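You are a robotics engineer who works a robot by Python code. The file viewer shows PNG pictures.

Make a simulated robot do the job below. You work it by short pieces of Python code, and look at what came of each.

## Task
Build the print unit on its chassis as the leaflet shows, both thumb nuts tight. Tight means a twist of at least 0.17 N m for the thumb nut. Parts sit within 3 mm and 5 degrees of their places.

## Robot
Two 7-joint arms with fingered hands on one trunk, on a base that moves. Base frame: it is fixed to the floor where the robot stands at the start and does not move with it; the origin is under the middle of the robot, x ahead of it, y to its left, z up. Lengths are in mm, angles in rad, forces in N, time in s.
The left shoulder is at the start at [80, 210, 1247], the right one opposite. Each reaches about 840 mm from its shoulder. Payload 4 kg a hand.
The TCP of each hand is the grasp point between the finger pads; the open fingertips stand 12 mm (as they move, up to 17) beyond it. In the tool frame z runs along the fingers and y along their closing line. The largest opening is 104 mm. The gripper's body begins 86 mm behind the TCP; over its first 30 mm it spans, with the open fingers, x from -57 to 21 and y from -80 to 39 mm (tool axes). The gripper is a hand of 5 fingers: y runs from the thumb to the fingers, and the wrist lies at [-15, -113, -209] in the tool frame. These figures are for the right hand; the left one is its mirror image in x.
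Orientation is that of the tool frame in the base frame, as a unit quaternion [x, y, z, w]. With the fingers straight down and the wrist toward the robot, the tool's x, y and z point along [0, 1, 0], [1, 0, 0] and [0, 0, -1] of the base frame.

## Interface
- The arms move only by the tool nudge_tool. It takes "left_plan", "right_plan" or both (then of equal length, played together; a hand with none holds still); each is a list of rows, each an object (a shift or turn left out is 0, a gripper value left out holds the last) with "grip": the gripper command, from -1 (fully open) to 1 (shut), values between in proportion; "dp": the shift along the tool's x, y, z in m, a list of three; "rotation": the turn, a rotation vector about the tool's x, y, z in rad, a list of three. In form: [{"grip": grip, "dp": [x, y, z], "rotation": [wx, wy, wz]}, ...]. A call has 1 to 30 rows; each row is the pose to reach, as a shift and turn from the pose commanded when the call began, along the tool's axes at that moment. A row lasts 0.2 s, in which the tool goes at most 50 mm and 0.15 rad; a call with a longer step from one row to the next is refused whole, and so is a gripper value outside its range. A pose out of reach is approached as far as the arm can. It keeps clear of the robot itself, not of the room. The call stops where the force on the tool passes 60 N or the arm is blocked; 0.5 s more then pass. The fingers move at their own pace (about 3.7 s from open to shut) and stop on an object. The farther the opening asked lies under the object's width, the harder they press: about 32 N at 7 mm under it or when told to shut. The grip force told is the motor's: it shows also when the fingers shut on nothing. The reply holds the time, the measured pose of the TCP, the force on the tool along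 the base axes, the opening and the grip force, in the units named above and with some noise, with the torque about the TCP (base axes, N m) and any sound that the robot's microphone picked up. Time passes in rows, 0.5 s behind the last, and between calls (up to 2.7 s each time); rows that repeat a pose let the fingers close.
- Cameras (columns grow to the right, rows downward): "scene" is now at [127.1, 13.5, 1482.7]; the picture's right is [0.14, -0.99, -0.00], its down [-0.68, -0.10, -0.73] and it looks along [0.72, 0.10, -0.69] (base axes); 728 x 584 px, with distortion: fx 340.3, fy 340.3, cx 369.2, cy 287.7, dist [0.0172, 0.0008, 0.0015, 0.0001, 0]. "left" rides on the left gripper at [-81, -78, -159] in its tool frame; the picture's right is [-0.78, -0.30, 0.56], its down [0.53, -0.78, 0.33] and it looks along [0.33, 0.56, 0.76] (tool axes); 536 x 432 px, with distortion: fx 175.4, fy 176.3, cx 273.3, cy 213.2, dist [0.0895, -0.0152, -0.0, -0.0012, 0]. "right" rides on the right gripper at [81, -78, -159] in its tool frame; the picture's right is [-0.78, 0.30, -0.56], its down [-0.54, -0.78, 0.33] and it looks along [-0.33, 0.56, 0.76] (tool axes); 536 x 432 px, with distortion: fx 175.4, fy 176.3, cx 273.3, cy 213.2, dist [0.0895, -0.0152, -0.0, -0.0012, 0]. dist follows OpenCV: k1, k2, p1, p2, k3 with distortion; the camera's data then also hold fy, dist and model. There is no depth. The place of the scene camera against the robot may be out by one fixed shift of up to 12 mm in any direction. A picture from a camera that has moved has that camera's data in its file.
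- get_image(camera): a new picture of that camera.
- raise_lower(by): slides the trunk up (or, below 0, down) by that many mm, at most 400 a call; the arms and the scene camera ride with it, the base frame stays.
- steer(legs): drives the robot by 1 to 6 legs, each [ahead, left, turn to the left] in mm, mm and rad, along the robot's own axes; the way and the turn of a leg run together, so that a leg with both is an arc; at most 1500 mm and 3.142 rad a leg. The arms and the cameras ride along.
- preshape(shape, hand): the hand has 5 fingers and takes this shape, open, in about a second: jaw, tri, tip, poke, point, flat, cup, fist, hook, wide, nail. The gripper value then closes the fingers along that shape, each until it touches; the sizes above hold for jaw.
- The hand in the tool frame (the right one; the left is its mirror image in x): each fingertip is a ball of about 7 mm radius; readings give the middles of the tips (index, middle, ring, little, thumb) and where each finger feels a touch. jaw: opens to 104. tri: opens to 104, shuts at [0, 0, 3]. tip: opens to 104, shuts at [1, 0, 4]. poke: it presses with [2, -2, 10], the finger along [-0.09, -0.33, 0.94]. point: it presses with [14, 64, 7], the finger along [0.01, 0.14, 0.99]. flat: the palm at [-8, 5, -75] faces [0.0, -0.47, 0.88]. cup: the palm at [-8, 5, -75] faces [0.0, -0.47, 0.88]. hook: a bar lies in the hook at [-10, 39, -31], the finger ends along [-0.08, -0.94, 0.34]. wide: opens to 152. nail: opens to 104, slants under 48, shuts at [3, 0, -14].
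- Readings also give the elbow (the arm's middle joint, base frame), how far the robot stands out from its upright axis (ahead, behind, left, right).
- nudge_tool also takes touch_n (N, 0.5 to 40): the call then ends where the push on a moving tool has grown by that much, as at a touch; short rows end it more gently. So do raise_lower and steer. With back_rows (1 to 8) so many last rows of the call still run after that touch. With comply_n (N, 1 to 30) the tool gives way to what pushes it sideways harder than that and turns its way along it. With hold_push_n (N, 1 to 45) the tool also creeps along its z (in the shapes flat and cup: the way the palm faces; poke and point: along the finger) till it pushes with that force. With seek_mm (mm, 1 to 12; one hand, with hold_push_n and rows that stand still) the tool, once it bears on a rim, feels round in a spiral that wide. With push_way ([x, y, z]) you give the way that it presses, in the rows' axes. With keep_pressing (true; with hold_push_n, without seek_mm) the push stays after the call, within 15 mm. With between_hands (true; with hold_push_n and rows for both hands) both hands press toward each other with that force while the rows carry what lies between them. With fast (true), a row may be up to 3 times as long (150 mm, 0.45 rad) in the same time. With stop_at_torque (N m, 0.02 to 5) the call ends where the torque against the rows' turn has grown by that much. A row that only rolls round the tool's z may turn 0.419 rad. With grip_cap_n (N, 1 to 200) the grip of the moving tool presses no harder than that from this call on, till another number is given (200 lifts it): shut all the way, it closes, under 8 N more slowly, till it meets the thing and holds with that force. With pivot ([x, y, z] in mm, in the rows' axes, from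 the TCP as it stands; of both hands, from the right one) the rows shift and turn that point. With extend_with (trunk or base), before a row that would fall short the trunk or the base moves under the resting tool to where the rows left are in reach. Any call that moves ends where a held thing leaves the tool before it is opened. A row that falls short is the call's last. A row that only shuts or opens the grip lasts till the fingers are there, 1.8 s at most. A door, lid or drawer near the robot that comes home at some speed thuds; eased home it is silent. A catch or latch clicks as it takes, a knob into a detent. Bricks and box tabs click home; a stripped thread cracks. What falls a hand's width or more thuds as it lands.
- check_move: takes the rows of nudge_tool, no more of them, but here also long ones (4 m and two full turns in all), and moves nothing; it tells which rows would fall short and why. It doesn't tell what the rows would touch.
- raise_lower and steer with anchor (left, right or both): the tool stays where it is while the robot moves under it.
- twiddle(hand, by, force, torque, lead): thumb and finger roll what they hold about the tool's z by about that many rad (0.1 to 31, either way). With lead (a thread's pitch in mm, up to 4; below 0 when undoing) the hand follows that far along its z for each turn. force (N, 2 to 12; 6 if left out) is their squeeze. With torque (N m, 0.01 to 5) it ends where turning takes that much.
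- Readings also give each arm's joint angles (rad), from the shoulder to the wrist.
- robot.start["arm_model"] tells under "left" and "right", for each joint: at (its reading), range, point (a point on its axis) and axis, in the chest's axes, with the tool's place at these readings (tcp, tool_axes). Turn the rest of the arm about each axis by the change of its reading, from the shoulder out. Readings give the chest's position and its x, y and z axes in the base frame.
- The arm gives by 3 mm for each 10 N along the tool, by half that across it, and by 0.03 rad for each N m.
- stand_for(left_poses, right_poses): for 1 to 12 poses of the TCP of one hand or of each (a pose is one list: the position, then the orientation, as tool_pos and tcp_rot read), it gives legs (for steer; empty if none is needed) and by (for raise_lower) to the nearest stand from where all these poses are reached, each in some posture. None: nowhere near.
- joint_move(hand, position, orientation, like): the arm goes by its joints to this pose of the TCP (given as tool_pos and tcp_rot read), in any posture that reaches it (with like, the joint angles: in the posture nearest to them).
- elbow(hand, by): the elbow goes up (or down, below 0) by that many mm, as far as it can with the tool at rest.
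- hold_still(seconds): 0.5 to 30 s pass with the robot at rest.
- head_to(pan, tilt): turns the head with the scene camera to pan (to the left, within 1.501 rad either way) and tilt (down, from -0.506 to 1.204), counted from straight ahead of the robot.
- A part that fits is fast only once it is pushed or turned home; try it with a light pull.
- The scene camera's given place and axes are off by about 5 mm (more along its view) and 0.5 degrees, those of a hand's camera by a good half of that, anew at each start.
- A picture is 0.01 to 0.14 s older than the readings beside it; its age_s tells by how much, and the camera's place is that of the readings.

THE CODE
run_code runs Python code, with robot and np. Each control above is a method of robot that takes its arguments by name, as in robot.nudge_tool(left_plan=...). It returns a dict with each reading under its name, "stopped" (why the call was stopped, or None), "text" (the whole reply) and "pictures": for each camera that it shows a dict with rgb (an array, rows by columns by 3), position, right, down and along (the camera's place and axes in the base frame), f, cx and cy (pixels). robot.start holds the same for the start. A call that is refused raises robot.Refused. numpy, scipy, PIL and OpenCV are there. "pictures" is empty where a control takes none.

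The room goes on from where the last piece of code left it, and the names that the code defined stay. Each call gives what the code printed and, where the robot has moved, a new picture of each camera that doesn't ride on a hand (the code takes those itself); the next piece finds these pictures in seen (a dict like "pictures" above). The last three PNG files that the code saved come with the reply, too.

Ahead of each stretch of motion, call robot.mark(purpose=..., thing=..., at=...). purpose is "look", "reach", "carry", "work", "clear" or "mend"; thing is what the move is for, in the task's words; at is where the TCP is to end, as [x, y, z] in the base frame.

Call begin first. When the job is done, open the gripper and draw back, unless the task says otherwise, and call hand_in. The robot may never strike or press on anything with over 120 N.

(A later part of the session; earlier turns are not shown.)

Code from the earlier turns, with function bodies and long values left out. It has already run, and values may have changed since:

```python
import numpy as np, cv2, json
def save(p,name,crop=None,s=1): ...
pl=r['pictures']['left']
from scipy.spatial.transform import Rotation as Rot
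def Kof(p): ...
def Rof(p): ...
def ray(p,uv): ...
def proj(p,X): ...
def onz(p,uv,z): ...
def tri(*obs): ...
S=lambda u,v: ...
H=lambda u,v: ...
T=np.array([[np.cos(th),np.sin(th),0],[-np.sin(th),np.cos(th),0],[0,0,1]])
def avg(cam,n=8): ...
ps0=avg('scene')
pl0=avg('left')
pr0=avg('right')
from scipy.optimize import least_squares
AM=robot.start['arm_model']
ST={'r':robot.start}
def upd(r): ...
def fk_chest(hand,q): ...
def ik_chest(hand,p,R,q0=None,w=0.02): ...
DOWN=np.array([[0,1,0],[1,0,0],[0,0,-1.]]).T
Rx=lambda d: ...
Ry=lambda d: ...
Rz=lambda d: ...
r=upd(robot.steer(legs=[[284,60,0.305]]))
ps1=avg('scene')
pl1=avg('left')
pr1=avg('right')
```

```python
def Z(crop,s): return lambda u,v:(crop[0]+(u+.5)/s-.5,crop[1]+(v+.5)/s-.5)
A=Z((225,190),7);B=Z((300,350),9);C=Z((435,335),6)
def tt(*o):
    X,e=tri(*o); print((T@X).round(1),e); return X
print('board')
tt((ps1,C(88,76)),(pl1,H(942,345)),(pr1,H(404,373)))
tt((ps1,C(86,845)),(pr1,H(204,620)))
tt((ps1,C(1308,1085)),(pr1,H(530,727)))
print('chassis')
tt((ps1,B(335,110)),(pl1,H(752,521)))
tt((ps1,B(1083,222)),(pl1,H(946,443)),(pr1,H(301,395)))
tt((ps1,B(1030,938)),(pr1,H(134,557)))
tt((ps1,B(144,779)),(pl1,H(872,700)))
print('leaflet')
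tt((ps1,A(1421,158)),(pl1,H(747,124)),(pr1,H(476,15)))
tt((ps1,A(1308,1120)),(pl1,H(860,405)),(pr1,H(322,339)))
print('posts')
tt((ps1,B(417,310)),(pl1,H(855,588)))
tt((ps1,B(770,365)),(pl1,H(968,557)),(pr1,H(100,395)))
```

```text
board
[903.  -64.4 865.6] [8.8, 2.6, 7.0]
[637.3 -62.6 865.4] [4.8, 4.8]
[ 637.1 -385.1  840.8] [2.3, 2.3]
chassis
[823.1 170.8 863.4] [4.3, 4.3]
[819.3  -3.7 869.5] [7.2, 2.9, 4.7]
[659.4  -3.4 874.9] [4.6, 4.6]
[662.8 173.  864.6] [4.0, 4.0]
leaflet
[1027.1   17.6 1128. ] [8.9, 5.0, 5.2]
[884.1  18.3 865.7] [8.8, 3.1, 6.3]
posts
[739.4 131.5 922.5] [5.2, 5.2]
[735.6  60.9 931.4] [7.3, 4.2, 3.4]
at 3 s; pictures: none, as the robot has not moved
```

```python
CAMT={'left':(np.array([-81,-78,-159.]),None),'right':(np.array([81,-78,-159.]),None)}
def pose_of(r,h): return np.array(r[h+'_tool_pos'],float),Rot.from_quat(r[h+'_tcp_rot']).as_matrix()
for h,p in (('left',pl1),('right',pr1)):
    P,R=pose_of(ST['r'],h); print(R.T@(p['position']-P)); print(R.T@Rof(p)); CAMT[h]=(CAMT[h][0],R.T@Rof(p))
print(ST['r']['left_tcp_rot'],ST['r']['left_tool_pos'],pl1['position'].tolist(),pl1['right'].tolist())
def vcam(h,P,R):
    c,M=CAMT[h]; W=R@M
    return dict(position=P+R@c,right=W[:,0],down=W[:,1],along=W[:,2],f=175.4,fy=176.3,cx=273.3,cy=213.2,dist=pl['dist'])
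mask=np.ones((432,536),np.uint8)
poly=np.array([(0,525),(100,490),(205,495),(410,360),(450,348),(520,375),(545,410),(500,430),(470,450),(520,490),(600,565),(615,625),(585,630),(440,550),(335,680),(290,810),(240,864),(0,864)])//2
cv2.fillPoly(mask,[poly.astype(np.int32)],0); mask[0]=mask[-1]=0;mask[:,0]=mask[:,-1]=0
big=np.zeros((1432,1536),np.uint8);big[500:932,500:1036]=mask
SD=cv2.distanceTransform(big,cv2.DIST_L2,5)-cv2.distanceTransform(1-big,cv2.DIST_L2,5)
from scipy.ndimage import map_coordinates
def vis(cam,X):
    uv=proj(cam,X); c=(np.atleast_2d(X)-cam['position'])@Rof(cam)
    s=map_coordinates(SD,[np.clip(uv[:,1]+500,0,1431),np.clip(uv[:,0]+500,0,1535)],order=1)
    ang=np.degrees(np.arccos(c[:,2]/np.linalg.norm(c,axis=1)))
    return np.where(ang>62,-100-ang*3,s),uv
L0=np.array([885,420,865.]);Lx=np.array([0,-402,0.]);Ly=np.array([142,0,263.])
LN=np.cross(Lx,Ly);LN/=np.linalg.norm(LN);print(LN)
def handpts(h,P,R):
    s=1 if h=='right' else -1
    g=[(s*x,y,z) for x in(-58,24) for y in (-68,0,74) for z in (-129,-60,11)]+[(s*81+dx,-78+dy,-159+dz) for dx in(-25,25) for dy in(-25,25) for dz in (-25,25)]+[(s*-15+dx,-113+dy,-209+dz) for dx in(-45,45) for dy in(-45,45) for dz in (-45,45)]
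    return P+np.array(g)@R.T
pan={i*4+j+1:np.array([L0+Lx*(0.02+.24*(j+a))+Ly*(0.02+.29*(2-i+b)) for a,b in((0.05,0.05),(.95,0.05),(.95,.95),(0.05,.95))]) for i in range(3) for j in range(4)}
def cost(x,want,verb=False):
    P=x[:3];R=Rot.from_rotvec(x[3:]/100).as_matrix()@DOWN;cam=vcam('left',P,R);c=0
    for k in want:
        s,uv=vis(cam,pan[k]); J=np.array([uv[1]-uv[0]+uv[2]-uv[3],uv[3]-uv[0]+uv[2]-uv[1]])/2
        res=np.linalg.svd(J)[1].min()/.9
        c+=(80/min(res,140))**2+np.maximum(0,2-s).sum()*.05
        if verb:print(k,round(res),s.round())
    hp=handpts('left',P,R)
    c+=np.maximum(0,895-hp[:,2]).sum()*.2
    dl=np.maximum.reduce([(hp-L0)@LN,hp[:,2]-1135,hp[:,1]-425]); c+=np.maximum(0,25-dl).sum()*.2
    dc=np.maximum(hp[:,1]-190,hp[:,2]-940); c+=np.maximum(0,25-dc).sum()*.2
    return c+ (np.linalg.norm(x[3:])/100)**2*1.5
from scipy.optimize import minimize
rng=np.random.default_rng(0);out=[]
want=[2,3,5,6,7,8,9,11,12]
for i in range(8):
    x0=np.r_[800,320,940,0,0,0]+rng.normal(size=6)*[30,40,30,30,30,30]
    s=minimize(cost,x0,args=(want,),method='Powell',options=dict(maxfev=1500));out.append((s.fun,s.x))
out.sort(key=lambda a:a[0])
for f,x in out[:5]:print(round(f,2),x.round())
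cost(out[0][1],want,True)
```

```text
[ -82.397  -79.038 -159.416]
[[-0.776  0.535  0.334]
 [-0.296 -0.777  0.555]
 [ 0.556  0.332  0.762]]
[  80.219  -78.133 -159.606]
[[-0.779 -0.532 -0.333]
 [ 0.294 -0.778  0.556]
 [-0.555  0.335  0.762]]
[0.588, 0.809, -0.001, -0.001] [713.0, 478.9, 1187.3] [663.6999999999999, 376.19999999999993, 1346.8999999999999] [-0.0439, -0.83, -0.556]
[-0.88   0.     0.475]
16.65 [819. 315. 946. -58. -21.  29.]
17.35 [792. 325. 949. -45. -34.  28.]
17.36 [830. 323. 987. -26. -28.  17.]
17.73 [846. 303. 971. -19. -40.   5.]
17.91 [835. 292. 951. -76. -34.  55.]
2 83 [ 79. 105.  14.  22.]
3 83 [104.  97.   2.  13.]
5 66 [-3. 16. 69. 59.]
6 67 [ 22.  75. 113.  72.]
7 66 [ 82. 119. 100. 113.]
8 67 [111.  34.   2.  90.]
9 51 [-13.  21.  13.  -9.]
11 54 [ 64. 110. 121.  80.]
12 55 [117.  60.  37. 113.]
at 3 s; pictures: none, as the robot has not moved
```

```python
best={}
for nm,want in (('A',[2,3,6]),('B',[5,6,9,10]),('C',[11,12]),('D',[2,3,5,6,7])):
  out=[]
  for i in range(6):
    x0=np.r_[830,320,980,0,0,0]+rng.normal(size=6)*[30,40,30,30,30,30]
    s=minimize(cost,x0,args=(want*2,),method='Powell',options=dict(maxfev=1200));s=minimize(cost,s.x,args=(want*2,),method='Nelder-Mead',options=dict(maxfev=600));out.append((s.fun,s.x))
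  out.sort(key=lambda a:a[0]);print(nm)
  for f,x in out[:3]:print(round(f,2),x.round())
  cost(out[0][1],want,True);best[nm]=out[0][1]
```

```text
A
6.15 [833. 271. 973. -58.   1.  47.]
6.85 [ 872.  361. 1012.  -22.  -40.   29.]
8.05 [ 852.  278. 1013.  -28.    9.   10.]
2 100 [ 68. 100.   4.   2.]
3 99 [107. 106.   2.   4.]
6 69 [ 4. 48. 93. 60.]
B
8.72 [912. 475. 959. -52. -45.  15.]
9.77 [860. 384. 958. -15. -66.  69.]
10.31 [850. 430. 995.   5. -18.  30.]
5 79 [ 58. 116. 119.  68.]
6 86 [105.   3.   2. 108.]
9 75 [ 36. 110. 115.  53.]
10 82 [100.   2.   3. 105.]
C
4.2 [840. 242. 959.  42. -43.   1.]
4.25 [815. 285. 924.  -3. -23.  12.]
4.27 [811. 257. 931.  13. -34.  17.]
11 72 [ 68. 133.  97.  28.]
12 103 [124.   2.   3. 107.]
D
11.72 [ 943.  388. 1119.   52.  -54.  -55.]
11.92 [810. 221. 970. -65.  13.  -8.]
12.45 [860. 344. 982. -31. -45.  38.]
2 68 [ 87. 117.  91.  34.]
3 73 [108.  13.  21.  99.]
5 80 [112.  92.  91.  45.]
6 85 [ 89.  52. 117.  94.]
7 91 [ 47.   2.  12. 108.]
at 3 s; pictures: none, as the robot has not moved
```

```python
def poseW(h,r=None):
    P,R=pose_of(r or ST['r'],h); return T@P,T@R
def toW(p):
    q=dict(p)
    for k in('position','right','down','along'): q[k]=T@np.array(p[k])
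    return q
PIC={'s0':toW(ps0),'l0':toW(pl0),'r0':toW(pr0),'s1':toW(ps1),'l1':toW(pl1),'r1':toW(pr1)}
LOG=[]
def snap(tag,cams='slr',n=8):
    for c in cams:
        p=toW(avg({'s':'scene','l':'left','r':'right'}[c],n)); p['st']={k:v for k,v in ST['r'].items() if k not in('pictures','text')}; PIC[c+tag]=p
def rv(R): return Rot.from_matrix(R).as_rotvec()
def RV(v): return Rot.from_rotvec(v).as_matrix()
def path(start,wps,v=35.,w=0.12,blend=25.,n=None):
    # dense polyline -> rounded corners -> eased timing
    pts=[start]+list(wps); Ps=[np.array(start[0],float)];Qs=[Rot.from_matrix(start[1]).as_quat()]
    for (a,Ra),(b,Rb) in zip(pts[:-1],pts[1:]):
        a=np.array(a,float);b=np.array(b,float);d=rv(Rb@Ra.T)
        m=max(1,int(np.ceil(max(np.linalg.norm(b-a),np.linalg.norm(d)*v/w))))
        for i in range(1,m+1):
            Ps.append(a+(b-a)*i/m);q=Rot.from_matrix(RV(d*i/m)@Ra).as_quat();Qs.append(q if q@Qs[-1]>0 else -q)
    X=np.c_[Ps,Qs];N=len(X)
    if len(wps)>1 and blend>0:
        X=np.array([X[i-k:i+k+1].mean(0) for i in range(N) for k in [min(int(blend),i,N-1-i)]])
    if n is None: n=max(1,int(np.ceil((N-1)/v))+(2 if N>v else (1 if N>v/3 else 0)))
    sp=np.minimum(1,np.minimum(np.arange(1,n+1),np.arange(n,0,-1))/3.);s=np.cumsum(sp)/sp.sum()*(N-1)
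    Y=np.array([np.interp(s,np.arange(N),X[:,j]) for j in range(7)]).T
    return [(y[:3],Rot.from_quat(y[3:]).as_matrix()) for y in Y]
def rows_of(base,poses,grip=None):
    P,R=base;out=[]
    for p,Q in poses:
        d={'dp':(R.T@(p-P)/1000).tolist(),'rotation':rv(R.T@Q).tolist()}
        if grip is not None:d['grip']=float(grip)
        out.append(d)
    return out
def rep(h,r=None):
    r=r or ST['r'];P,R=poseW(h,r)
    print(h,'t',r['clock'],'P',P.round(1),'rv',np.degrees(rv(R@DOWN.T)).round(1),'F',(T@r[h+'_wrist_force']).round(1),'M',(T@r[h+'_moment']).round(2),'w',r[h+'_width'],'gf',r[h+'_grip_force'],'stop:',r['stopped'])
    known=('clock','left_','right_','trunk','robot x','stands','chest','head')
    for l in r['text'].split('\n'):
        if not l.startswith(known) or 'touch' in l or 'mean' in l: print('   |',l)
def mark(purpose,thing,at): robot.mark(purpose=purpose,thing=thing,at=[round(float(x),1) for x in T.T@np.array(at,float)])
def cur(h): return poseW(h)
def go(h,wps,grip=None,v=35.,w=0.12,blend=25,check=False,n=None,**kw):
    b=cur(h);rows=rows_of(b,path(b,wps,v,w,blend,n),grip)
    if check:
        print(len(rows),robot.check_move(**{h+'_plan':rows})['text']);return
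    r=upd(robot.nudge_tool(**{h+'_plan':rows},**kw));LOG.append({k:v for k,v in r.items() if k!='pictures'});rep(h,r);return r
PA=(np.array([866,350,1012.]),RV([-.24,-.38,.29])@DOWN)
cost(np.r_[PA[0],-24,-38,29],range(1,13),True)
for p,R in path(cur('left'),[PA]):
    hp=handpts('left',p,R);print(p.round(),((hp-L0)@LN).min().round(),hp[:,2].min().round())
go('left',[PA],check=True)
```

```text
1 62 [-8. 40. 76. 37.]
2 73 [ 47. 119.  77.  81.]
3 90 [130.  30.  17.  72.]
4 107 [  14. -297. -306.   10.]
5 55 [  5.  46.  38. -12.]
6 64 [ 51. 110. 119.  44.]
7 79 [118.  28.  30. 129.]
8 97 [  13. -291. -296.   14.]
9 48 [-18.  26.  43.   3.]
10 57 [ 33. 101. 107.  48.]
11 69 [110.  23.  27. 115.]
12 84 [  10. -290. -291.   13.]
[ 826.  249. 1178.] 130.0 1165.0
[ 831.  261. 1158.] 118.0 1141.0
[ 838.  279. 1129.] 99.0 1105.0
[ 845.  297. 1100.] 81.0 1069.0
[ 852.  315. 1070.] 64.0 1034.0
[ 859.  332. 1041.] 47.0 998.0
[ 864.  344. 1022.] 36.0 975.0
[ 866.  350. 1012.] 30.0 963.0
8 every row is in reach
left fingertips at the last pose, as now bent (base frame): [[768.0, 620.0, 1031.0], [761.0, 634.0, 1025.0], [751.0, 649.0, 1024.0], [733.0, 660.0, 1036.0], [677.0, 558.0, 991.0]]
at 3 s; pictures: scene
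```

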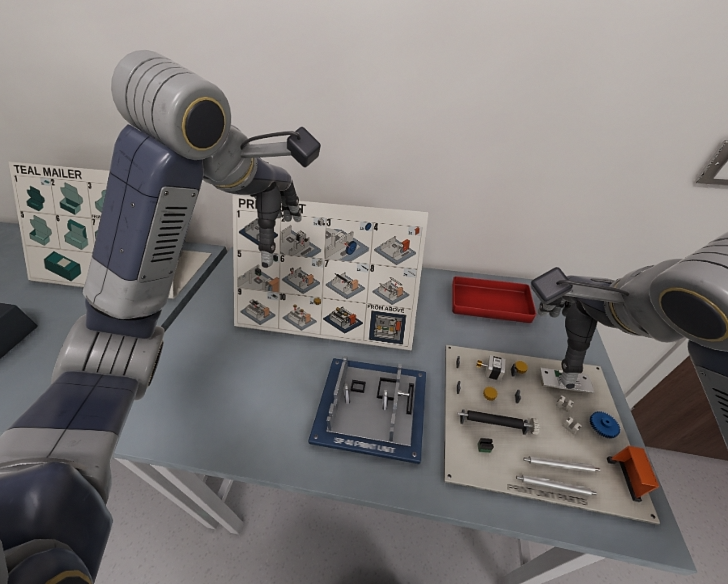

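```python
mark('look','leaflet',PA[0])
go('left',[PA]);snap('2','sl',12)
def rect(p,O,ex,ey,w,h,s):
    g=np.mgrid[0:int(h*s),0:int(w*s)].reshape(2,-1).T/s
    X=O+np.outer(g[:,1],ex)+np.outer(g[:,0],ey)
    uv=fproj(p,X).reshape(int(h*s),int(w*s),2).astype(np.float32)
    return cv2.remap(p['rgb'],uv[...,0],uv[...,1],cv2.INTER_CUBIC)
def fproj(p,X):
    c=(np.atleast_2d(np.array(X,float))-p['position'])@Rof(p);z=np.maximum(c[:,2],1e-3);x=c[:,0]/z;y=c[:,1]/z
    k1,k2,p1,p2,k3=p['dist'];r2=np.minimum(x*x+y*y,5);f=1+k1*r2+k2*r2*r2
    return np.c_[p['f']*(x*f+2*p1*x*y+p2*(r2+2*x*x))+p['cx'],p['fy']*(y*f+p1*(r2+2*y*y)+2*p2*x*y)+p['cy']]
def sharp(p,a=1.0,s=1.0):
    q=dict(p);f=p['rgb'].astype(np.float32);q['rgb']=np.clip(f+a*(f-cv2.GaussianBlur(f,(0,0),s)),0,255).astype(np.uint8);return q
save(PIC['l2'],'l.png',s=2)
save(rect(sharp(PIC['l2']),L0+Ly,Lx/402,-Ly/np.linalg.norm(Ly),400,310,4),'a.png')
```

```text
left t 5.3 P [ 864.   350.  1012.2] rv [-13.6 -21.6  16.8] F [-0.3  0.3  0.3] M [-0.02 -0.   -0.02] w 103.6 gf 0.1 stop: None
   | left joints allow a turn about the tool's z of: [3.316, -1.571]
at 5 s; pictures: scene, l.png, a.png
```

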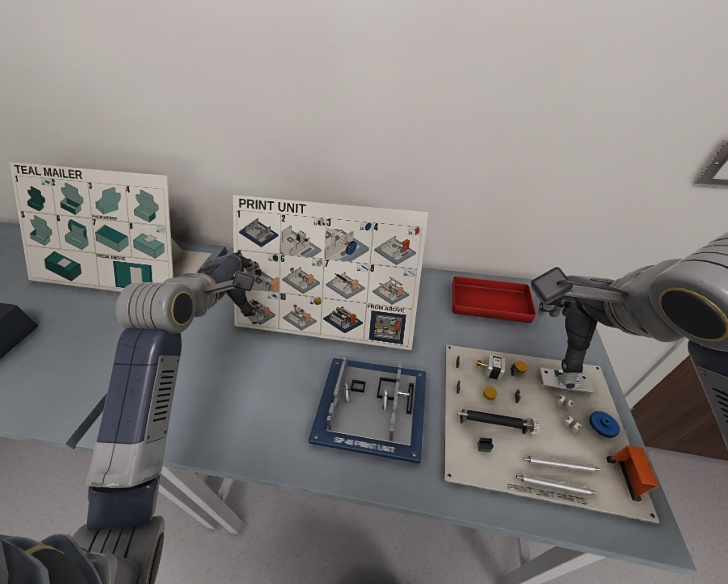

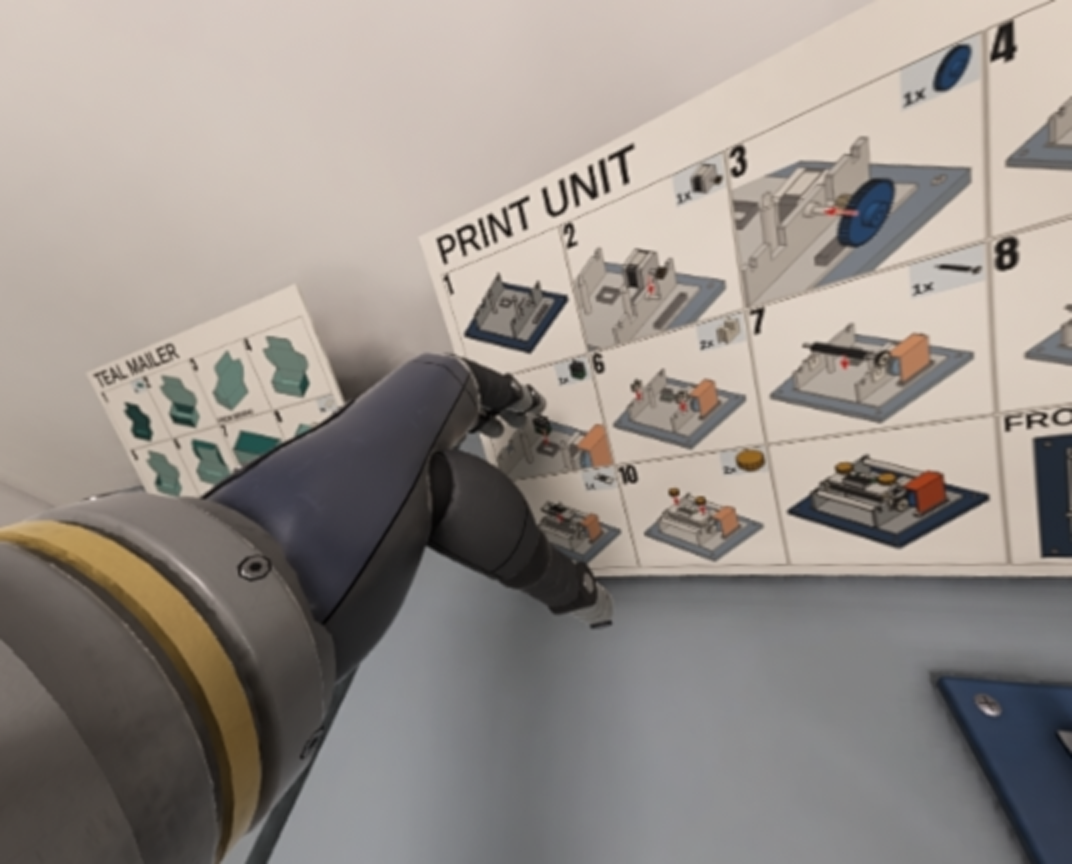

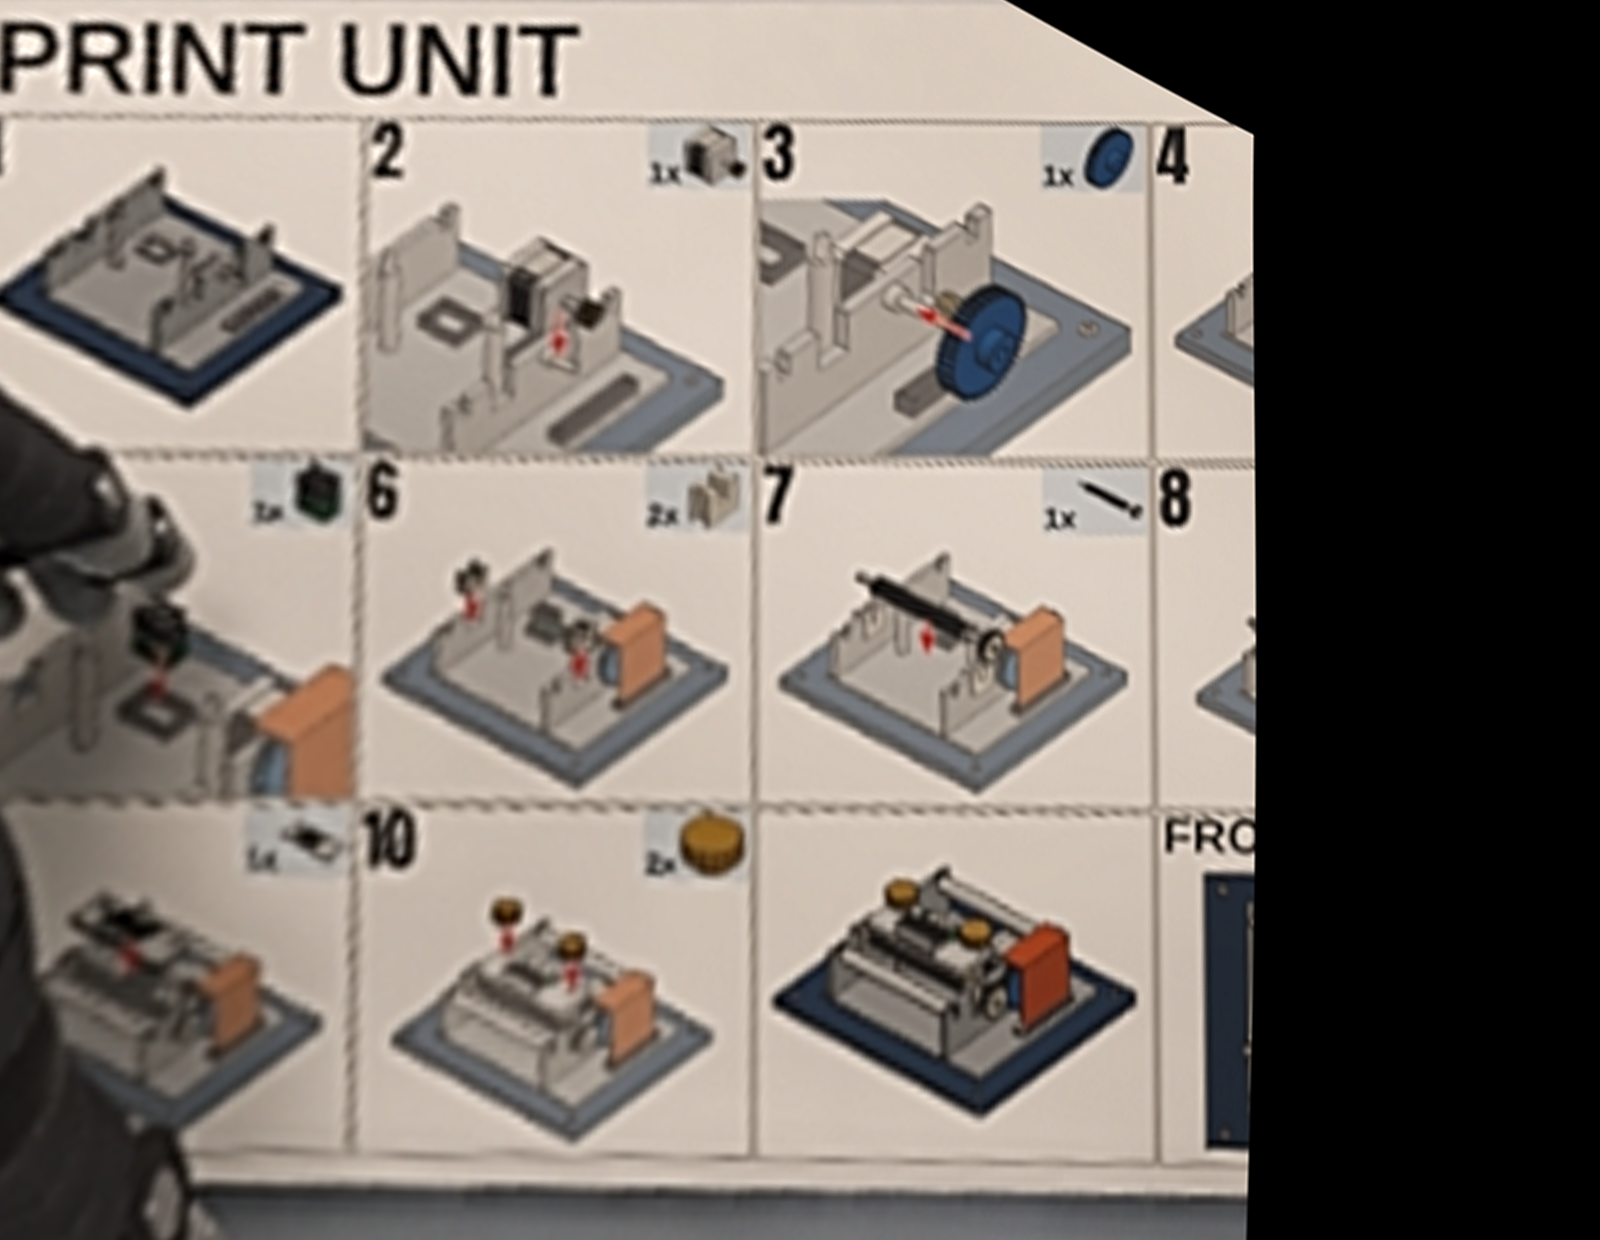

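```python
CHp=np.array([(u,v,z) for u in(665,815) for v in (0,150) for z in (875,950)],float)
def cost2(x,verb=False):
    P=x[:3];R=Rz(x[3])@Ry(-x[4])@Rx(x[5])@DOWN;cam=vcam('left',P,R);c=0
    s,uv=vis(cam,np.r_[CHp,pan[12]]);c+=np.maximum(0,6-s).sum()*.05
    d=cam['position']-[740,80,905]
    c+=np.linalg.norm(d)/40+max(0,d[2]-80)/30
    hp=handpts('left',P,R)
    c+=np.maximum(0,885-hp[:,2]).sum()*.2
    dl=np.maximum.reduce([(hp-L0)@LN,hp[:,2]-1135,hp[:,1]-440]); c+=np.maximum(0,25-dl).sum()*.2
    c+=np.maximum(0,225-hp[:,1]).sum()*.2
    if verb:print(s.round(),cam['position'],uv.round().tolist())
    return c+ np.linalg.norm(rv(R@DOWN.T))**2*.5
out=[]
for i in range(8):
    x0=np.r_[780,300,920,-50,20,0]+rng.normal(size=6)*[30,40,20,20,15,15]
    s=minimize(cost2,x0,method='Powell',options=dict(maxfev=1200));s=minimize(cost2,s.x,method='Nelder-Mead',options=dict(maxfev=1000));out.append((s.fun,s.x))
out.sort(key=lambda a:a[0])
def ikW(h,P,R,q0=None):
    r=ST['r'];Cx=T@np.array(r['chest axes']).T;c=T@r['chest position']
    q,e,a,pts=ik_chest(h,Cx.T@(np.array(P)-c),Cx.T@R,r[h+'_joint angles'] if q0 is None else q0)
    return q,e,a,pts@Cx.T+c
for f,x in out[:5]:
    R=Rz(x[3])@Ry(-x[4])@Rx(x[5])@DOWN;q,e,a,pts=ikW('left',x[:3],R)
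    print(round(f,2),x.round(),vcam('left',x[:3],R)['position'].round(),q.round(2),round(e,1),pts[3].round(),pts[5].round())
cost2(out[0][1],True)
```

```text
8.31 [692. 282. 952. -39.  43.  22.] [500. 266. 984.] [ 0.92 -0.32 -0.02  2.    1.41 -1.31 -1.7 ] 0.0 [300. 138. 969.] [ 482.  372. 1019.]
8.47 [789. 291. 950. -64.  47.  25.] [603. 348. 967.] [ 1.04  0.23 -0.4   1.46  1.6  -1.42 -1.76] 0.0 [387. 276. 951.] [623. 455. 999.]
8.59 [754. 290. 959. -75.  53.  47.] [565. 328. 927.] [ 1.03  0.02 -0.23  1.54  1.73 -1.48 -2.07] 0.0 [357. 219. 947.] [565. 436. 962.]
8.6 [683. 274. 945. -25.  51.  -0.] [492. 273. 985.] [ 0.93 -0.31  0.02  1.88  1.54 -1.39 -1.56] 0.0 [305. 141. 967.] [477. 386. 989.]
8.79 [669. 281. 945. -23.  50.   1.] [479. 271. 985.] [ 0.93 -0.35  0.07  1.92  1.55 -1.39 -1.58] 0.0 [297. 130. 973.] [459. 383. 991.]
[  7.  10. 108. 111. 136. 111.  76.  51.  70. 100.  80.  47.] [500.194 265.537 984.15 ] [[528.0, 63.0], [467.0, 10.0], [427.0, 190.0], [364.0, 142.0], [399.0, 137.0], [367.0, 111.0], [347.0, 203.0], [315.0, 177.0], [340.0, 194.0], [364.0, 164.0], [333.0, 151.0], [312.0, 179.0]]
at 5 s; pictures: none, as the robot has not moved
```

```python
CHp=np.array([(u,v,z) for u in(675,810) for v in (10,150) for z in (880,940)],float)
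def resol(cam,X):
    out=[]
    for x in X:
        uv=fproj(cam,np.r_[[x],x+np.eye(3)]);out.append(np.sqrt(np.prod(np.linalg.svd(uv[1:]-uv[0])[1])))
    return np.array(out)
def handpts2(h,P,R):
    s=1 if h=='right' else -1
    g=[(s*x,y,z) for x,y,z in [(14,66,11),(-35,66,8),(-50,66,-12),(8,-67,10),(-8,-67,10),(24,60,-50),(-58,60,-60),(24,-60,-80),(-58,-52,-129),(24,-52,-129)]]+[(s*81+dx,-78+dy,-159+dz) for dx in(-20,20) for dy in(-20,20) for dz in (-20,20)]+[np.array((s*-15,-113,-209))+55*d for d in np.r_[np.eye(3),-np.eye(3)]@R]
    return P+np.array(g)@R.T
def ypr(x): return Rz(x[0])@Ry(-x[1])@Rx(x[2])@DOWN
def cost2(x,verb=False):
    P=x[:3];R=ypr(x[3:]);cam=vcam('left',P,R);c=0
    s,uv=vis(cam,np.r_[CHp]);c+=np.maximum(0,6-s).sum()*.05
    d=cam['position']-[740,80,905];rs=resol(cam,CHp)
    c+=5*np.mean(1/rs)+max(0,d[2]-115)/30
    hp=handpts2('left',P,R)
    c+=np.maximum(0,885-hp[:,2]).sum()*.2
    dl=np.maximum.reduce([(hp-L0)@LN,hp[:,2]-1135,hp[:,1]-440]); c+=np.maximum(0,25-dl).sum()*.2
    c+=np.maximum(0,210-hp[:,1]).sum()*.2
    if verb:print(s.round(),cam['position'],uv.round().tolist(),1/rs,vis(cam,pan[12])[0])
    return c+ np.linalg.norm(rv(R@DOWN.T))**2*.3
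out=[]
for i in range(10):
    x0=np.r_[760,280,920,-30,20,0]+rng.normal(size=6)*[40,30,20,20,15,15]
    s=minimize(cost2,x0,method='Powell',options=dict(maxfev=800));s=minimize(cost2,s.x,method='Nelder-Mead',options=dict(maxfev=1000));out.append((s.fun,s.x))
out.sort(key=lambda a:a[0])
for f,x in out[:6]:
    R=ypr(x[3:]);q,e,a,pts=ikW('left',x[:3],R)
    print(round(f,2),x.round(),vcam('left',x[:3],R)['position'].round(),q.round(2),round(e,1),pts[3].round(),pts[5].round())
cost2(out[0][1],True)
```

```text
5.19 [769. 260. 932. -41.  34.   9.] [ 589.  275. 1007.] [ 0.98  0.03 -0.41  1.79  1.16 -1.27 -1.33] 0.0 [357. 226. 947.] [ 596.  383. 1041.]
5.2 [766. 260. 937. -41.  33.  10.] [ 587.  271. 1013.] [ 0.98  0.02 -0.4   1.83  1.12 -1.28 -1.31] 0.0 [356. 224. 947.] [ 592.  379. 1048.]
5.42 [796. 263. 922. -41.  24.  -1.] [ 641.  292. 1036.] [ 1.04  0.33 -0.66  1.61  1.13 -1.31 -1.04] 0.0 [399. 307. 958.] [ 664.  400. 1065.]
5.53 [745. 259. 941. -47.  42.  24.] [553. 263. 972.] [ 0.94 -0.17 -0.24  1.86  1.34 -1.24 -1.7 ] 0.0 [324. 175. 955.] [ 546.  370. 1011.]
5.78 [652. 295. 929. -14.  31.   4.] [ 488.  242. 1020.] [ 0.85 -0.46  0.05  2.17  1.11 -1.2  -1.3 ] 0.0 [272. 115. 986.] [ 453.  346. 1050.]
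6.13 [772. 261. 909. -36.  12.  -5.] [ 644.  274. 1056.] [ 1.11  0.39 -0.83  1.68  0.98 -1.39 -0.76] 0.0 [400. 328. 965.] [ 669.  380. 1089.]
[  6.   7.  78. 122. 127. 108.  63.  45.] [ 589.193  274.629 1006.949] [[529.0, 71.0], [501.0, 7.0], [457.0, 193.0], [413.0, 133.0], [382.0, 137.0], [360.0, 108.0], [334.0, 203.0], [308.0, 175.0]] [0.622 0.559 0.601 0.56  1.414 1.328 1.451 1.385] [48.093 80.183 64.831 28.271]
at 5 s; pictures: none, as the robot has not moved
```

```python
OBS=(np.array([767,262,935.]),ypr([-42,34,9]))
c0=cur('left');mid=((c0[0]*.45+OBS[0]*.55),RV(rv(OBS[1]@c0[1].T)*.55)@c0[1])
for p,R in path(c0,[OBS]):
    hp=handpts2('left',p,R);print(p.round(),((hp-L0)@LN).min().round(),hp[:,2].min().round(),hp[:,1].min().round(),vcam('left',p,R)['position'].round())
go('left',[OBS],check=True)
mark('look','chassis',OBS[0])
go('left',[mid]);snap('3','l',12)
go('left',[OBS]);snap('4','sl',12)
save(PIC['l3'],'a.png',s=3);save(PIC['l4'],'b.png',s=3)
```

```text
[ 860.  347. 1009.] 40.0 975.0 247.0 [ 743.  275. 1148.]
[ 853.  340. 1004.] 44.0 968.0 246.0 [ 728.  273. 1137.]
[842. 330. 995.] 51.0 957.0 245.0 [ 707.  270. 1121.]
[832. 321. 986.] 56.0 946.0 245.0 [ 686.  269. 1105.]
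[821. 311. 978.] 61.0 936.0 244.0 [ 666.  269. 1089.]
[810. 301. 969.] 67.0 926.0 243.0 [ 648.  270. 1073.]
[799. 291. 961.] 73.0 917.0 243.0 [ 631.  271. 1057.]
[789. 282. 952.] 80.0 907.0 241.0 [ 615.  274. 1041.]
[778. 272. 944.] 88.0 897.0 226.0 [ 601.  277. 1026.]
[771. 265. 938.] 93.0 891.0 216.0 [ 593.  280. 1016.]
[767. 262. 935.] 96.0 888.0 212.0 [ 589.  281. 1011.]
11 every row is in reach
left fingertips at the last pose, as now bent (base frame): [[697.0, 453.0, 965.0], [704.0, 468.0, 967.0], [708.0, 484.0, 973.0], [700.0, 501.0, 988.0], [611.0, 499.0, 900.0]]
left t 7.6 P [811.1 301.7 969.2] rv [ -8.9 -30.1 -13.3] F [ 0.1  0.2 -0.4] M [-0.04  0.    0.  ] w 103.6 gf 0.1 stop: None
   | left joints allow a turn about the tool's z of: [3.316, -2.094]
left t 9.1 P [765.9 259.9 935. ] rv [ -4.1 -35.4 -38.1] F [ 0.4 -0.2 -0.4] M [-0.01  0.01 -0.01] w 103.6 gf 0.2 stop: None
   | left joints allow a turn about the tool's z of: [4.538, -2.094]
at 9 s; pictures: scene, a.png, b.png
```

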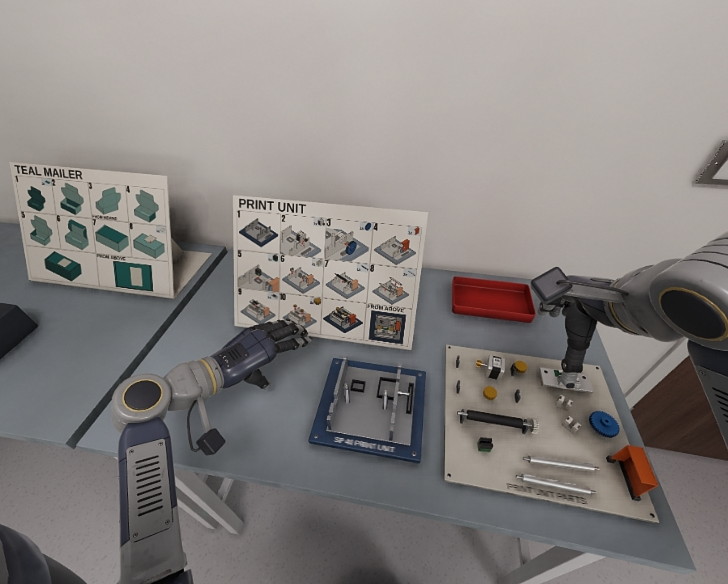

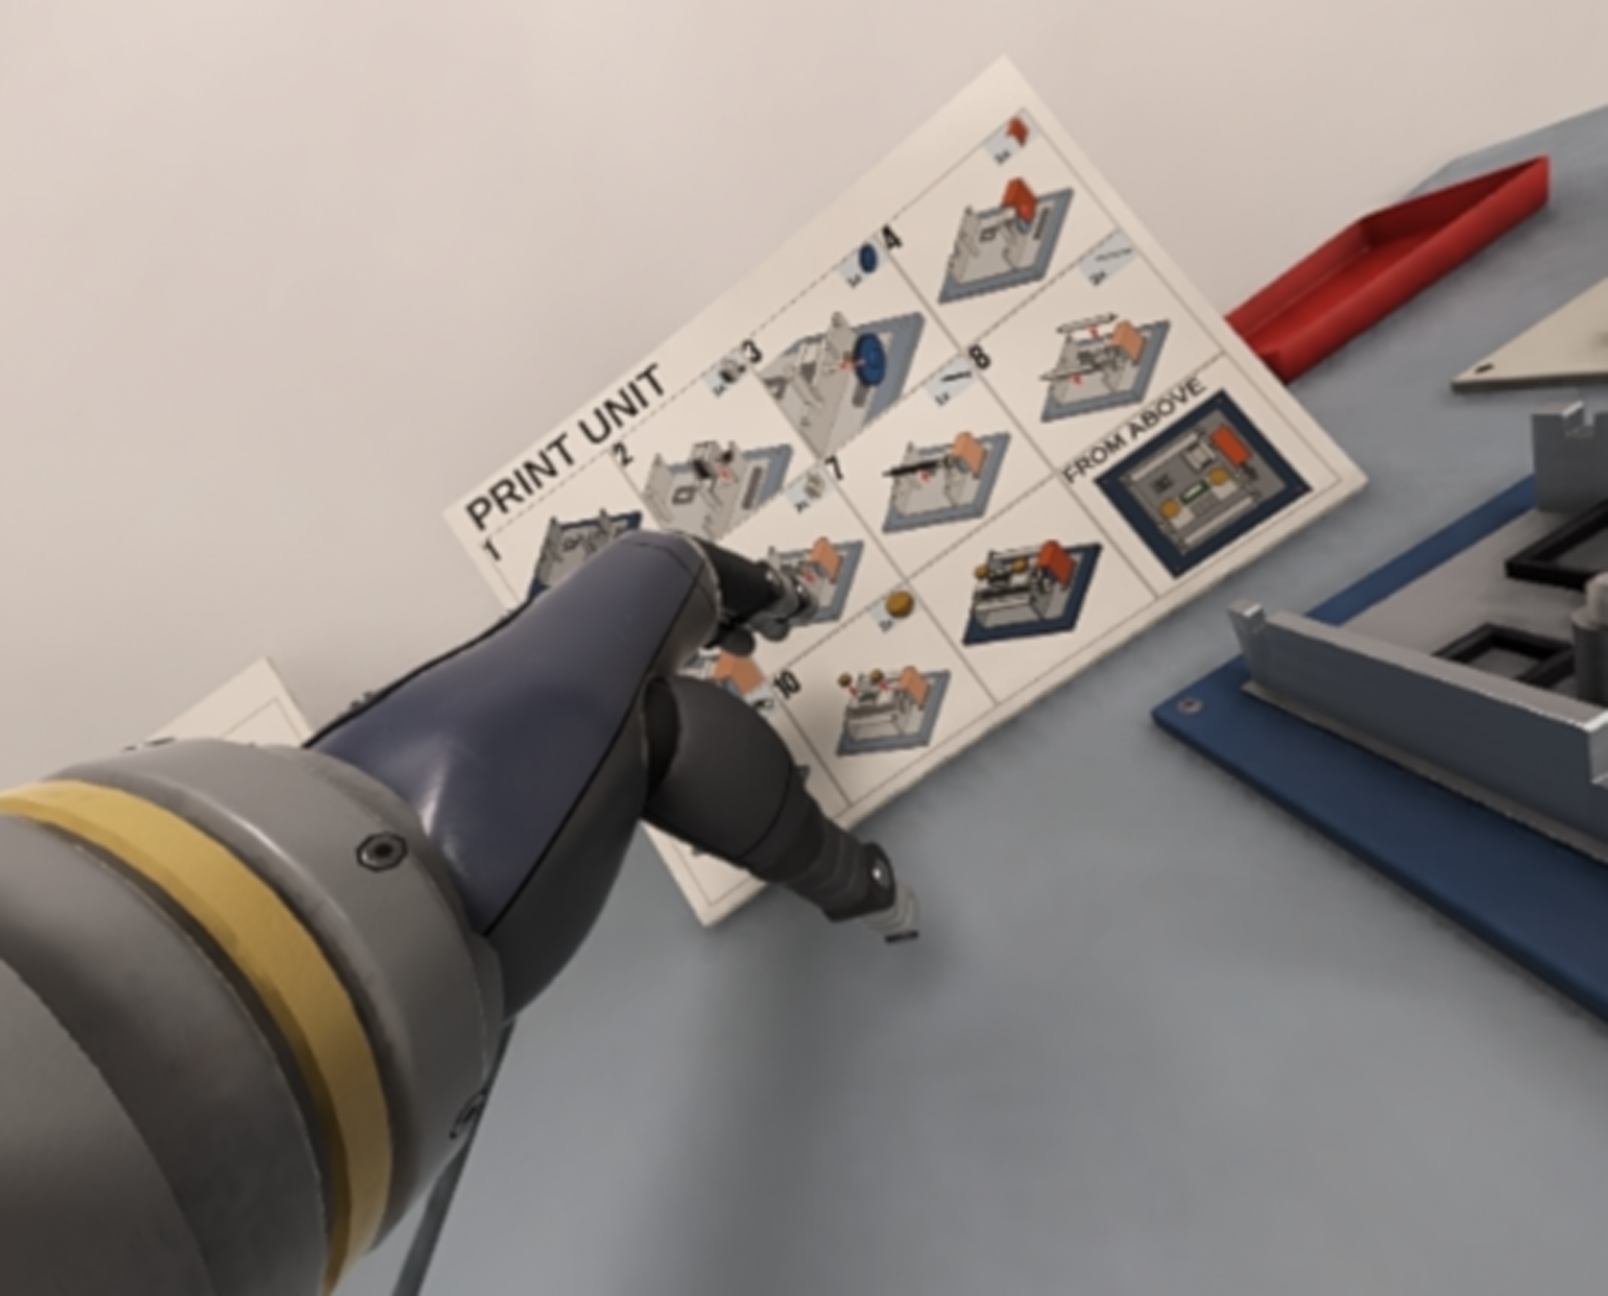

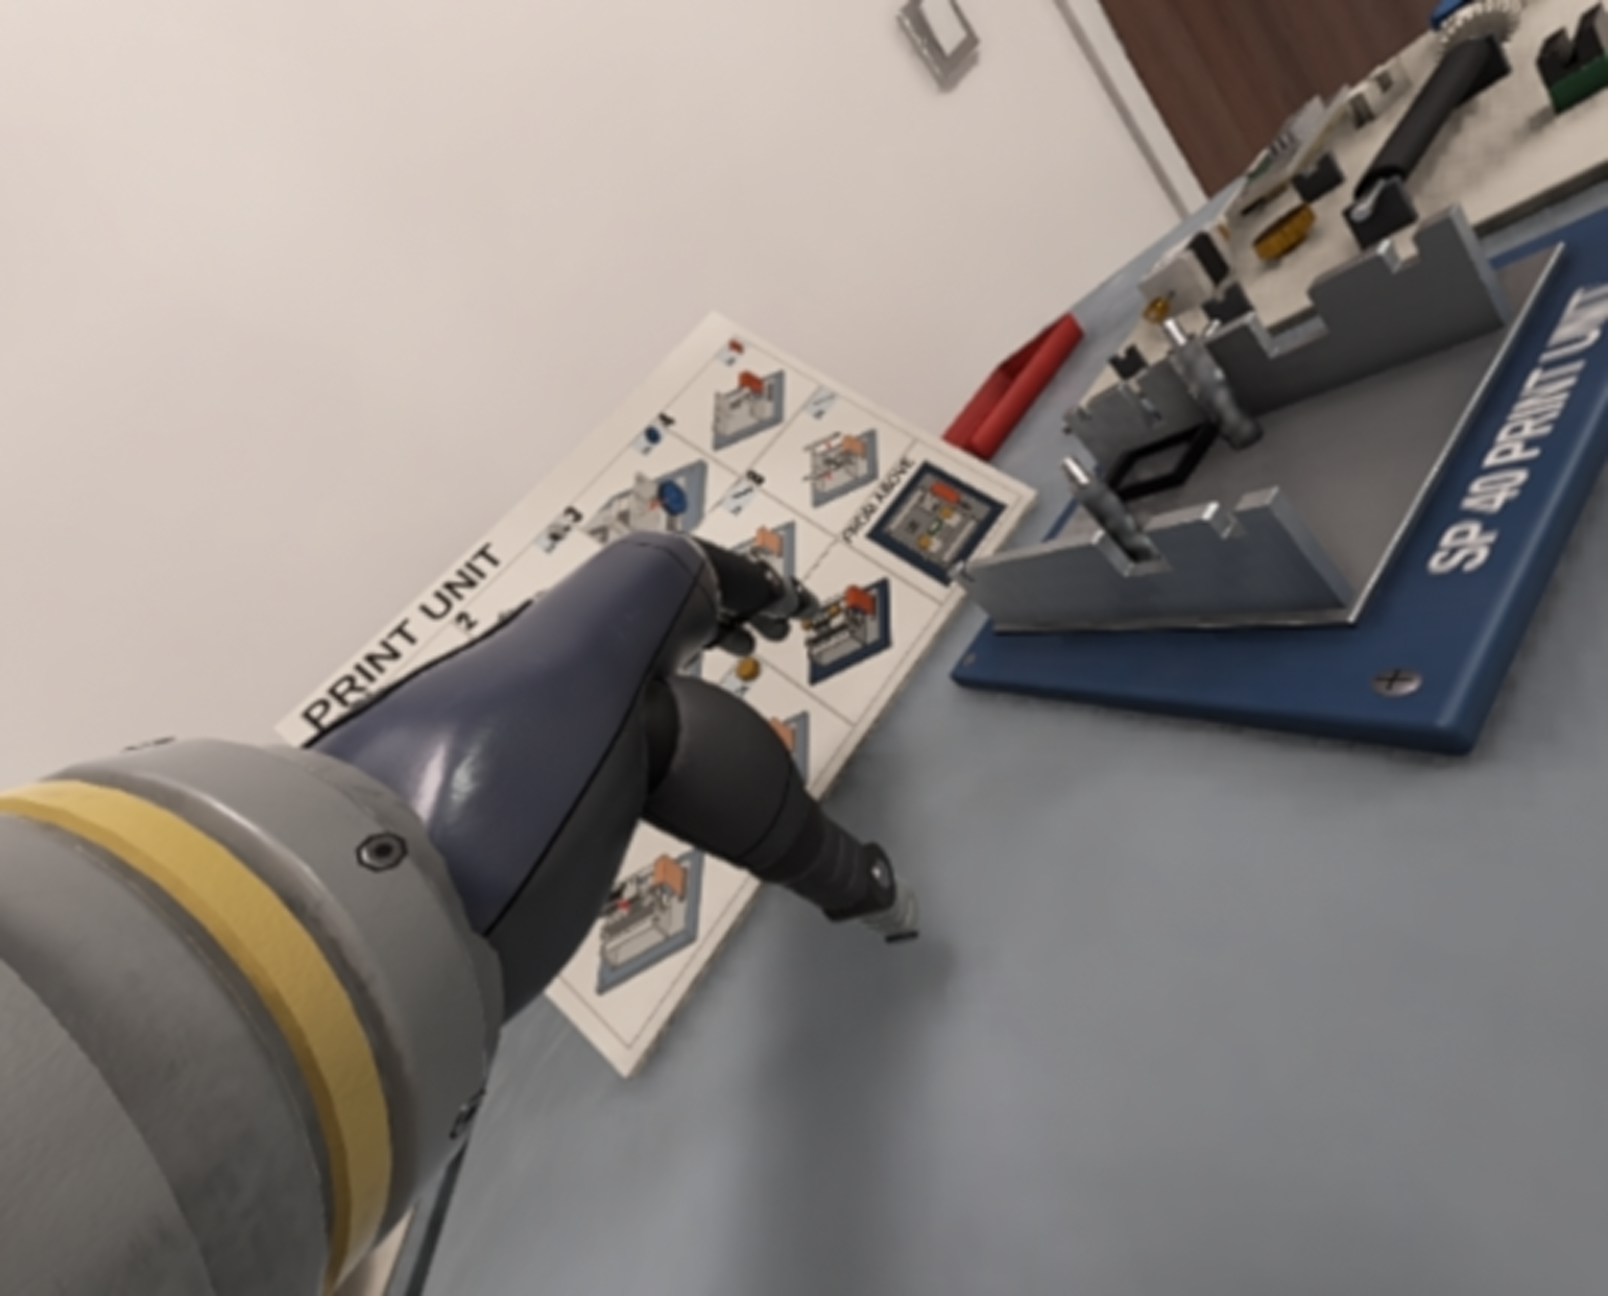

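```python
H3=Z((0,0),3)
OB={} # point -> {pic:uv}
def ob(n,**k): OB.setdefault(n,{}).update({a:np.array(b,float) for a,b in k.items()})
ob('bBL',s1=C(88,76),l1=H(942,345),r1=H(404,373),l3=H3(1484,368),s0=S(735,479),l0=H(597,352),r0=H(286,77))
ob('bFL',s1=C(86,845),r1=H(204,620),s0=S(775,760),l0=H(716,445),r0=H(191,223))
ob('bFR',s1=C(1308,1085),r1=H(530,727),s0=S(1275,705),l0=H(934,240),r0=H(487,352))
ob('bBR',s1=C(976,200),s0=S(1143,442),l0=H(728,199),r0=H(506,225))
ob('cBL',s1=B(335,110),l1=H(752,521),l2=H(988,705),l3=H3(1189,706),l4=H3(969,659))
ob('cBR',s1=B(1083,222),l1=H(946,443),r1=H(301,395),r0=H(187,67))
ob('cFR',s1=B(1030,938),r1=H(134,557),r0=H(105,161))
ob('cFL',s1=B(144,779),l1=H(872,700),l4=H3(1397,682))
ob('LTR',s1=A(1421,158),l1=H(747,124),r1=H(476,15),l3=H3(1005,54),l4=H3(713,311))
ob('LBR',s1=A(1308,1120),l1=H(860,405),r1=H(322,339),l3=H3(1367,483),l4=H3(1040,493))
ob('LTL',s2=(233,195),l2=H(419,236),l3=H3(442,513),l4=H3(273,725))
ob('LBL',s1=A(63,948),l3=H3(707,926),l4=H3(627,1077))
CAL={c:np.zeros(6) for c in 'slr'};DP={}
def corr(p,x):
    R=Rof(p);q=dict(p);q['position']=p['position']+R@x[:3];R=R@RV(x[3:]/1000)
    q['right'],q['down'],q['along']=R.T;return q
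def cam(k,own=True): return corr(PIC[k],CAL[k[0]]+(DP.get(k,0) if own else 0))
SIG={};XW={}
def BA(extra=None,verb=True,sp=(0.3,0.7)):
    names=[n for n in OB if len(OB[n])>1];pics=sorted({k for n in names for k in OB[n]})
    X0=np.array([tri(*[(cam(k),uv) for k,uv in OB[n].items()])[0] for n in names])
    idx={k:[i for i,n in enumerate(names) if k in OB[n]] for k in pics}
    UV={k:np.array([OB[names[i]][k] for i in idx[k]]) for k in pics}
    SG={k:np.array([SIG.get(names[i],.5) for i in idx[k]])[:,None] for k in pics}
    x0=np.r_[CAL['s'],CAL['l'],CAL['r'],np.concatenate([DP.get(k,np.zeros(6)) for k in pics]),X0.ravel()]
    def un(x): return {c:x[6*i:6*i+6] for i,c in enumerate('slr')},{k:x[18+6*i:24+6*i] for i,k in enumerate(pics)},x[18+6*len(pics):].reshape(-1,3)
    def f(x):
        c,d,X=un(x);r=[c['s']/[8,8,10,9,9,9],c['l']/[3,3,4,5,5,5],c['r']/[3,3,4,5,5,5]]
        for k in pics:
            r.append(d[k]/np.repeat(sp,3)/(5 if k[1:]=='0' else 1))
            e=((fproj(corr(PIC[k],c[k[0]]+d[k]),X[idx[k]])-UV[k])/SG[k]).ravel();r.append(np.sign(e)*np.sqrt(4*np.log1p(e*e/4)))
        if extra:r.append(extra(c,d,dict(zip(names,X))))
        return np.concatenate(r)
    s=least_squares(f,x0,method='lm');c,d,X=un(s.x);CAL.update(c);DP.update(d);XW.update(zip(names,X))
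    sd=np.sqrt(np.diag(np.linalg.inv(s.jac.T@s.jac)));sc,_,sX=un(sd)
    if verb:
        for k in c:print(k,c[k].round(2),sc[k].round(2))
        for k in pics:print(k,len(idx[k]),'rms',np.sqrt(np.mean((fproj(cam(k),X[idx[k]])-UV[k])**2)).round(2),d[k].round(2))
        for n,x,e in zip(names,X,sX):
            if not n.startswith('_'):print(n,x.round(1),e.round(1))
BA()
for k in ('l2','l3','l4'):
    P,R=poseW('left',PIC[k]['st']);print(R.T@(PIC[k]['position']-P),rv(R.T@Rof(PIC[k])@CAMT['left'][1].T))
for k in ('s1','s2','s4'):print(PIC[k]['position'],PIC[k]['along'].tolist())
```

```text
s [ -4.07  -1.17   0.09   2.71 -11.9   -5.77] [2.73 3.17 2.5  4.19 3.24 2.9 ]
l [-1.72  1.63 -0.42 -1.82 -0.77 -1.5 ] [1.47 1.46 1.32 3.19 2.3  2.71]
r [-3.15  0.89  1.95 -5.58 -0.62  1.65] [1.84 1.93 1.75 3.31 3.74 2.76]
l0 4 rms 0.45 [ 0.13  0.67 -0.36 -1.39 -0.65  0.37]
l1 6 rms 0.21 [ 0.1  -0.05 -0.08  0.19  0.34  0.01]
l2 2 rms 0.2 [-0.    0.07  0.05 -0.14  0.01 -0.07]
l3 6 rms 0.29 [-0.14 -0.06 -0.05  0.05 -0.42  0.13]
l4 6 rms 0.24 [ 0.02  0.03  0.1  -0.07  0.07 -0.12]
r0 6 rms 0.16 [ 0.59 -0.11 -0.6   1.3   0.16  0.62]
r1 7 rms 0.28 [-0.06  0.01  0.03 -0.16 -0.02  0.01]
s0 4 rms 0.1 [ 0.01  0.16  0.23 -1.14  0.07  0.17]
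s1 11 rms 0.17 [ 0.    0.02  0.   -0.07 -0.03 -0.08]
s2 1 rms 0.13 [-0.01 -0.03 -0.01  0.13 -0.04  0.04]
bBL [901.3 -59.1 867.5] [1.3 2.  1.7]
bFL [637.8 -57.2 866.7] [1.5 1.8 2.2]
bFR [ 635.7 -361.3  866.1] [2.1 2.7 2.8]
bBR [ 898.5 -362.3  867.7] [3.6 3.2 3.6]
cBL [819.4 177.3 872.7] [1.1 1.5 1.7]
cBR [818.5   1.3 870.8] [1.3 1.8 1.9]
cFR [660.2   2.1 870.2] [1.4 1.8 2.3]
cFL [661.4 178.2 871.9] [1.  1.5 1.9]
LTR [1031.9   22.6 1124.3] [1.4 1.8 1.5]
LBR [884.   22.9 863.1] [1.2 1.8 1.6]
LTL [1032.2  439.4 1126.7] [2.5 2.  1.6]
LBL [885.1 443.  866.1] [2.7 2.  2.6]
[ -82.695  -78.78  -160.396] [-0.001  0.001  0.001]
[ -82.602  -78.993 -159.998] [ 0.003  0.001 -0.   ]
[ -82.207  -78.869 -160.222] [ 0.002  0.001 -0.   ]
[ 418.571   33.334 1482.6  ] [0.7169624045094531, 0.11086875357837936, -0.6882]
[ 416.96   33.21 1482.7 ] [0.7177201090010724, 0.11094546018422174, -0.6874000000000001]
[ 416.399   32.758 1482.8  ] [0.718000740108307, 0.1111718363791989, -0.6871]
at 9 s; pictures: none, as the robot has not moved
```

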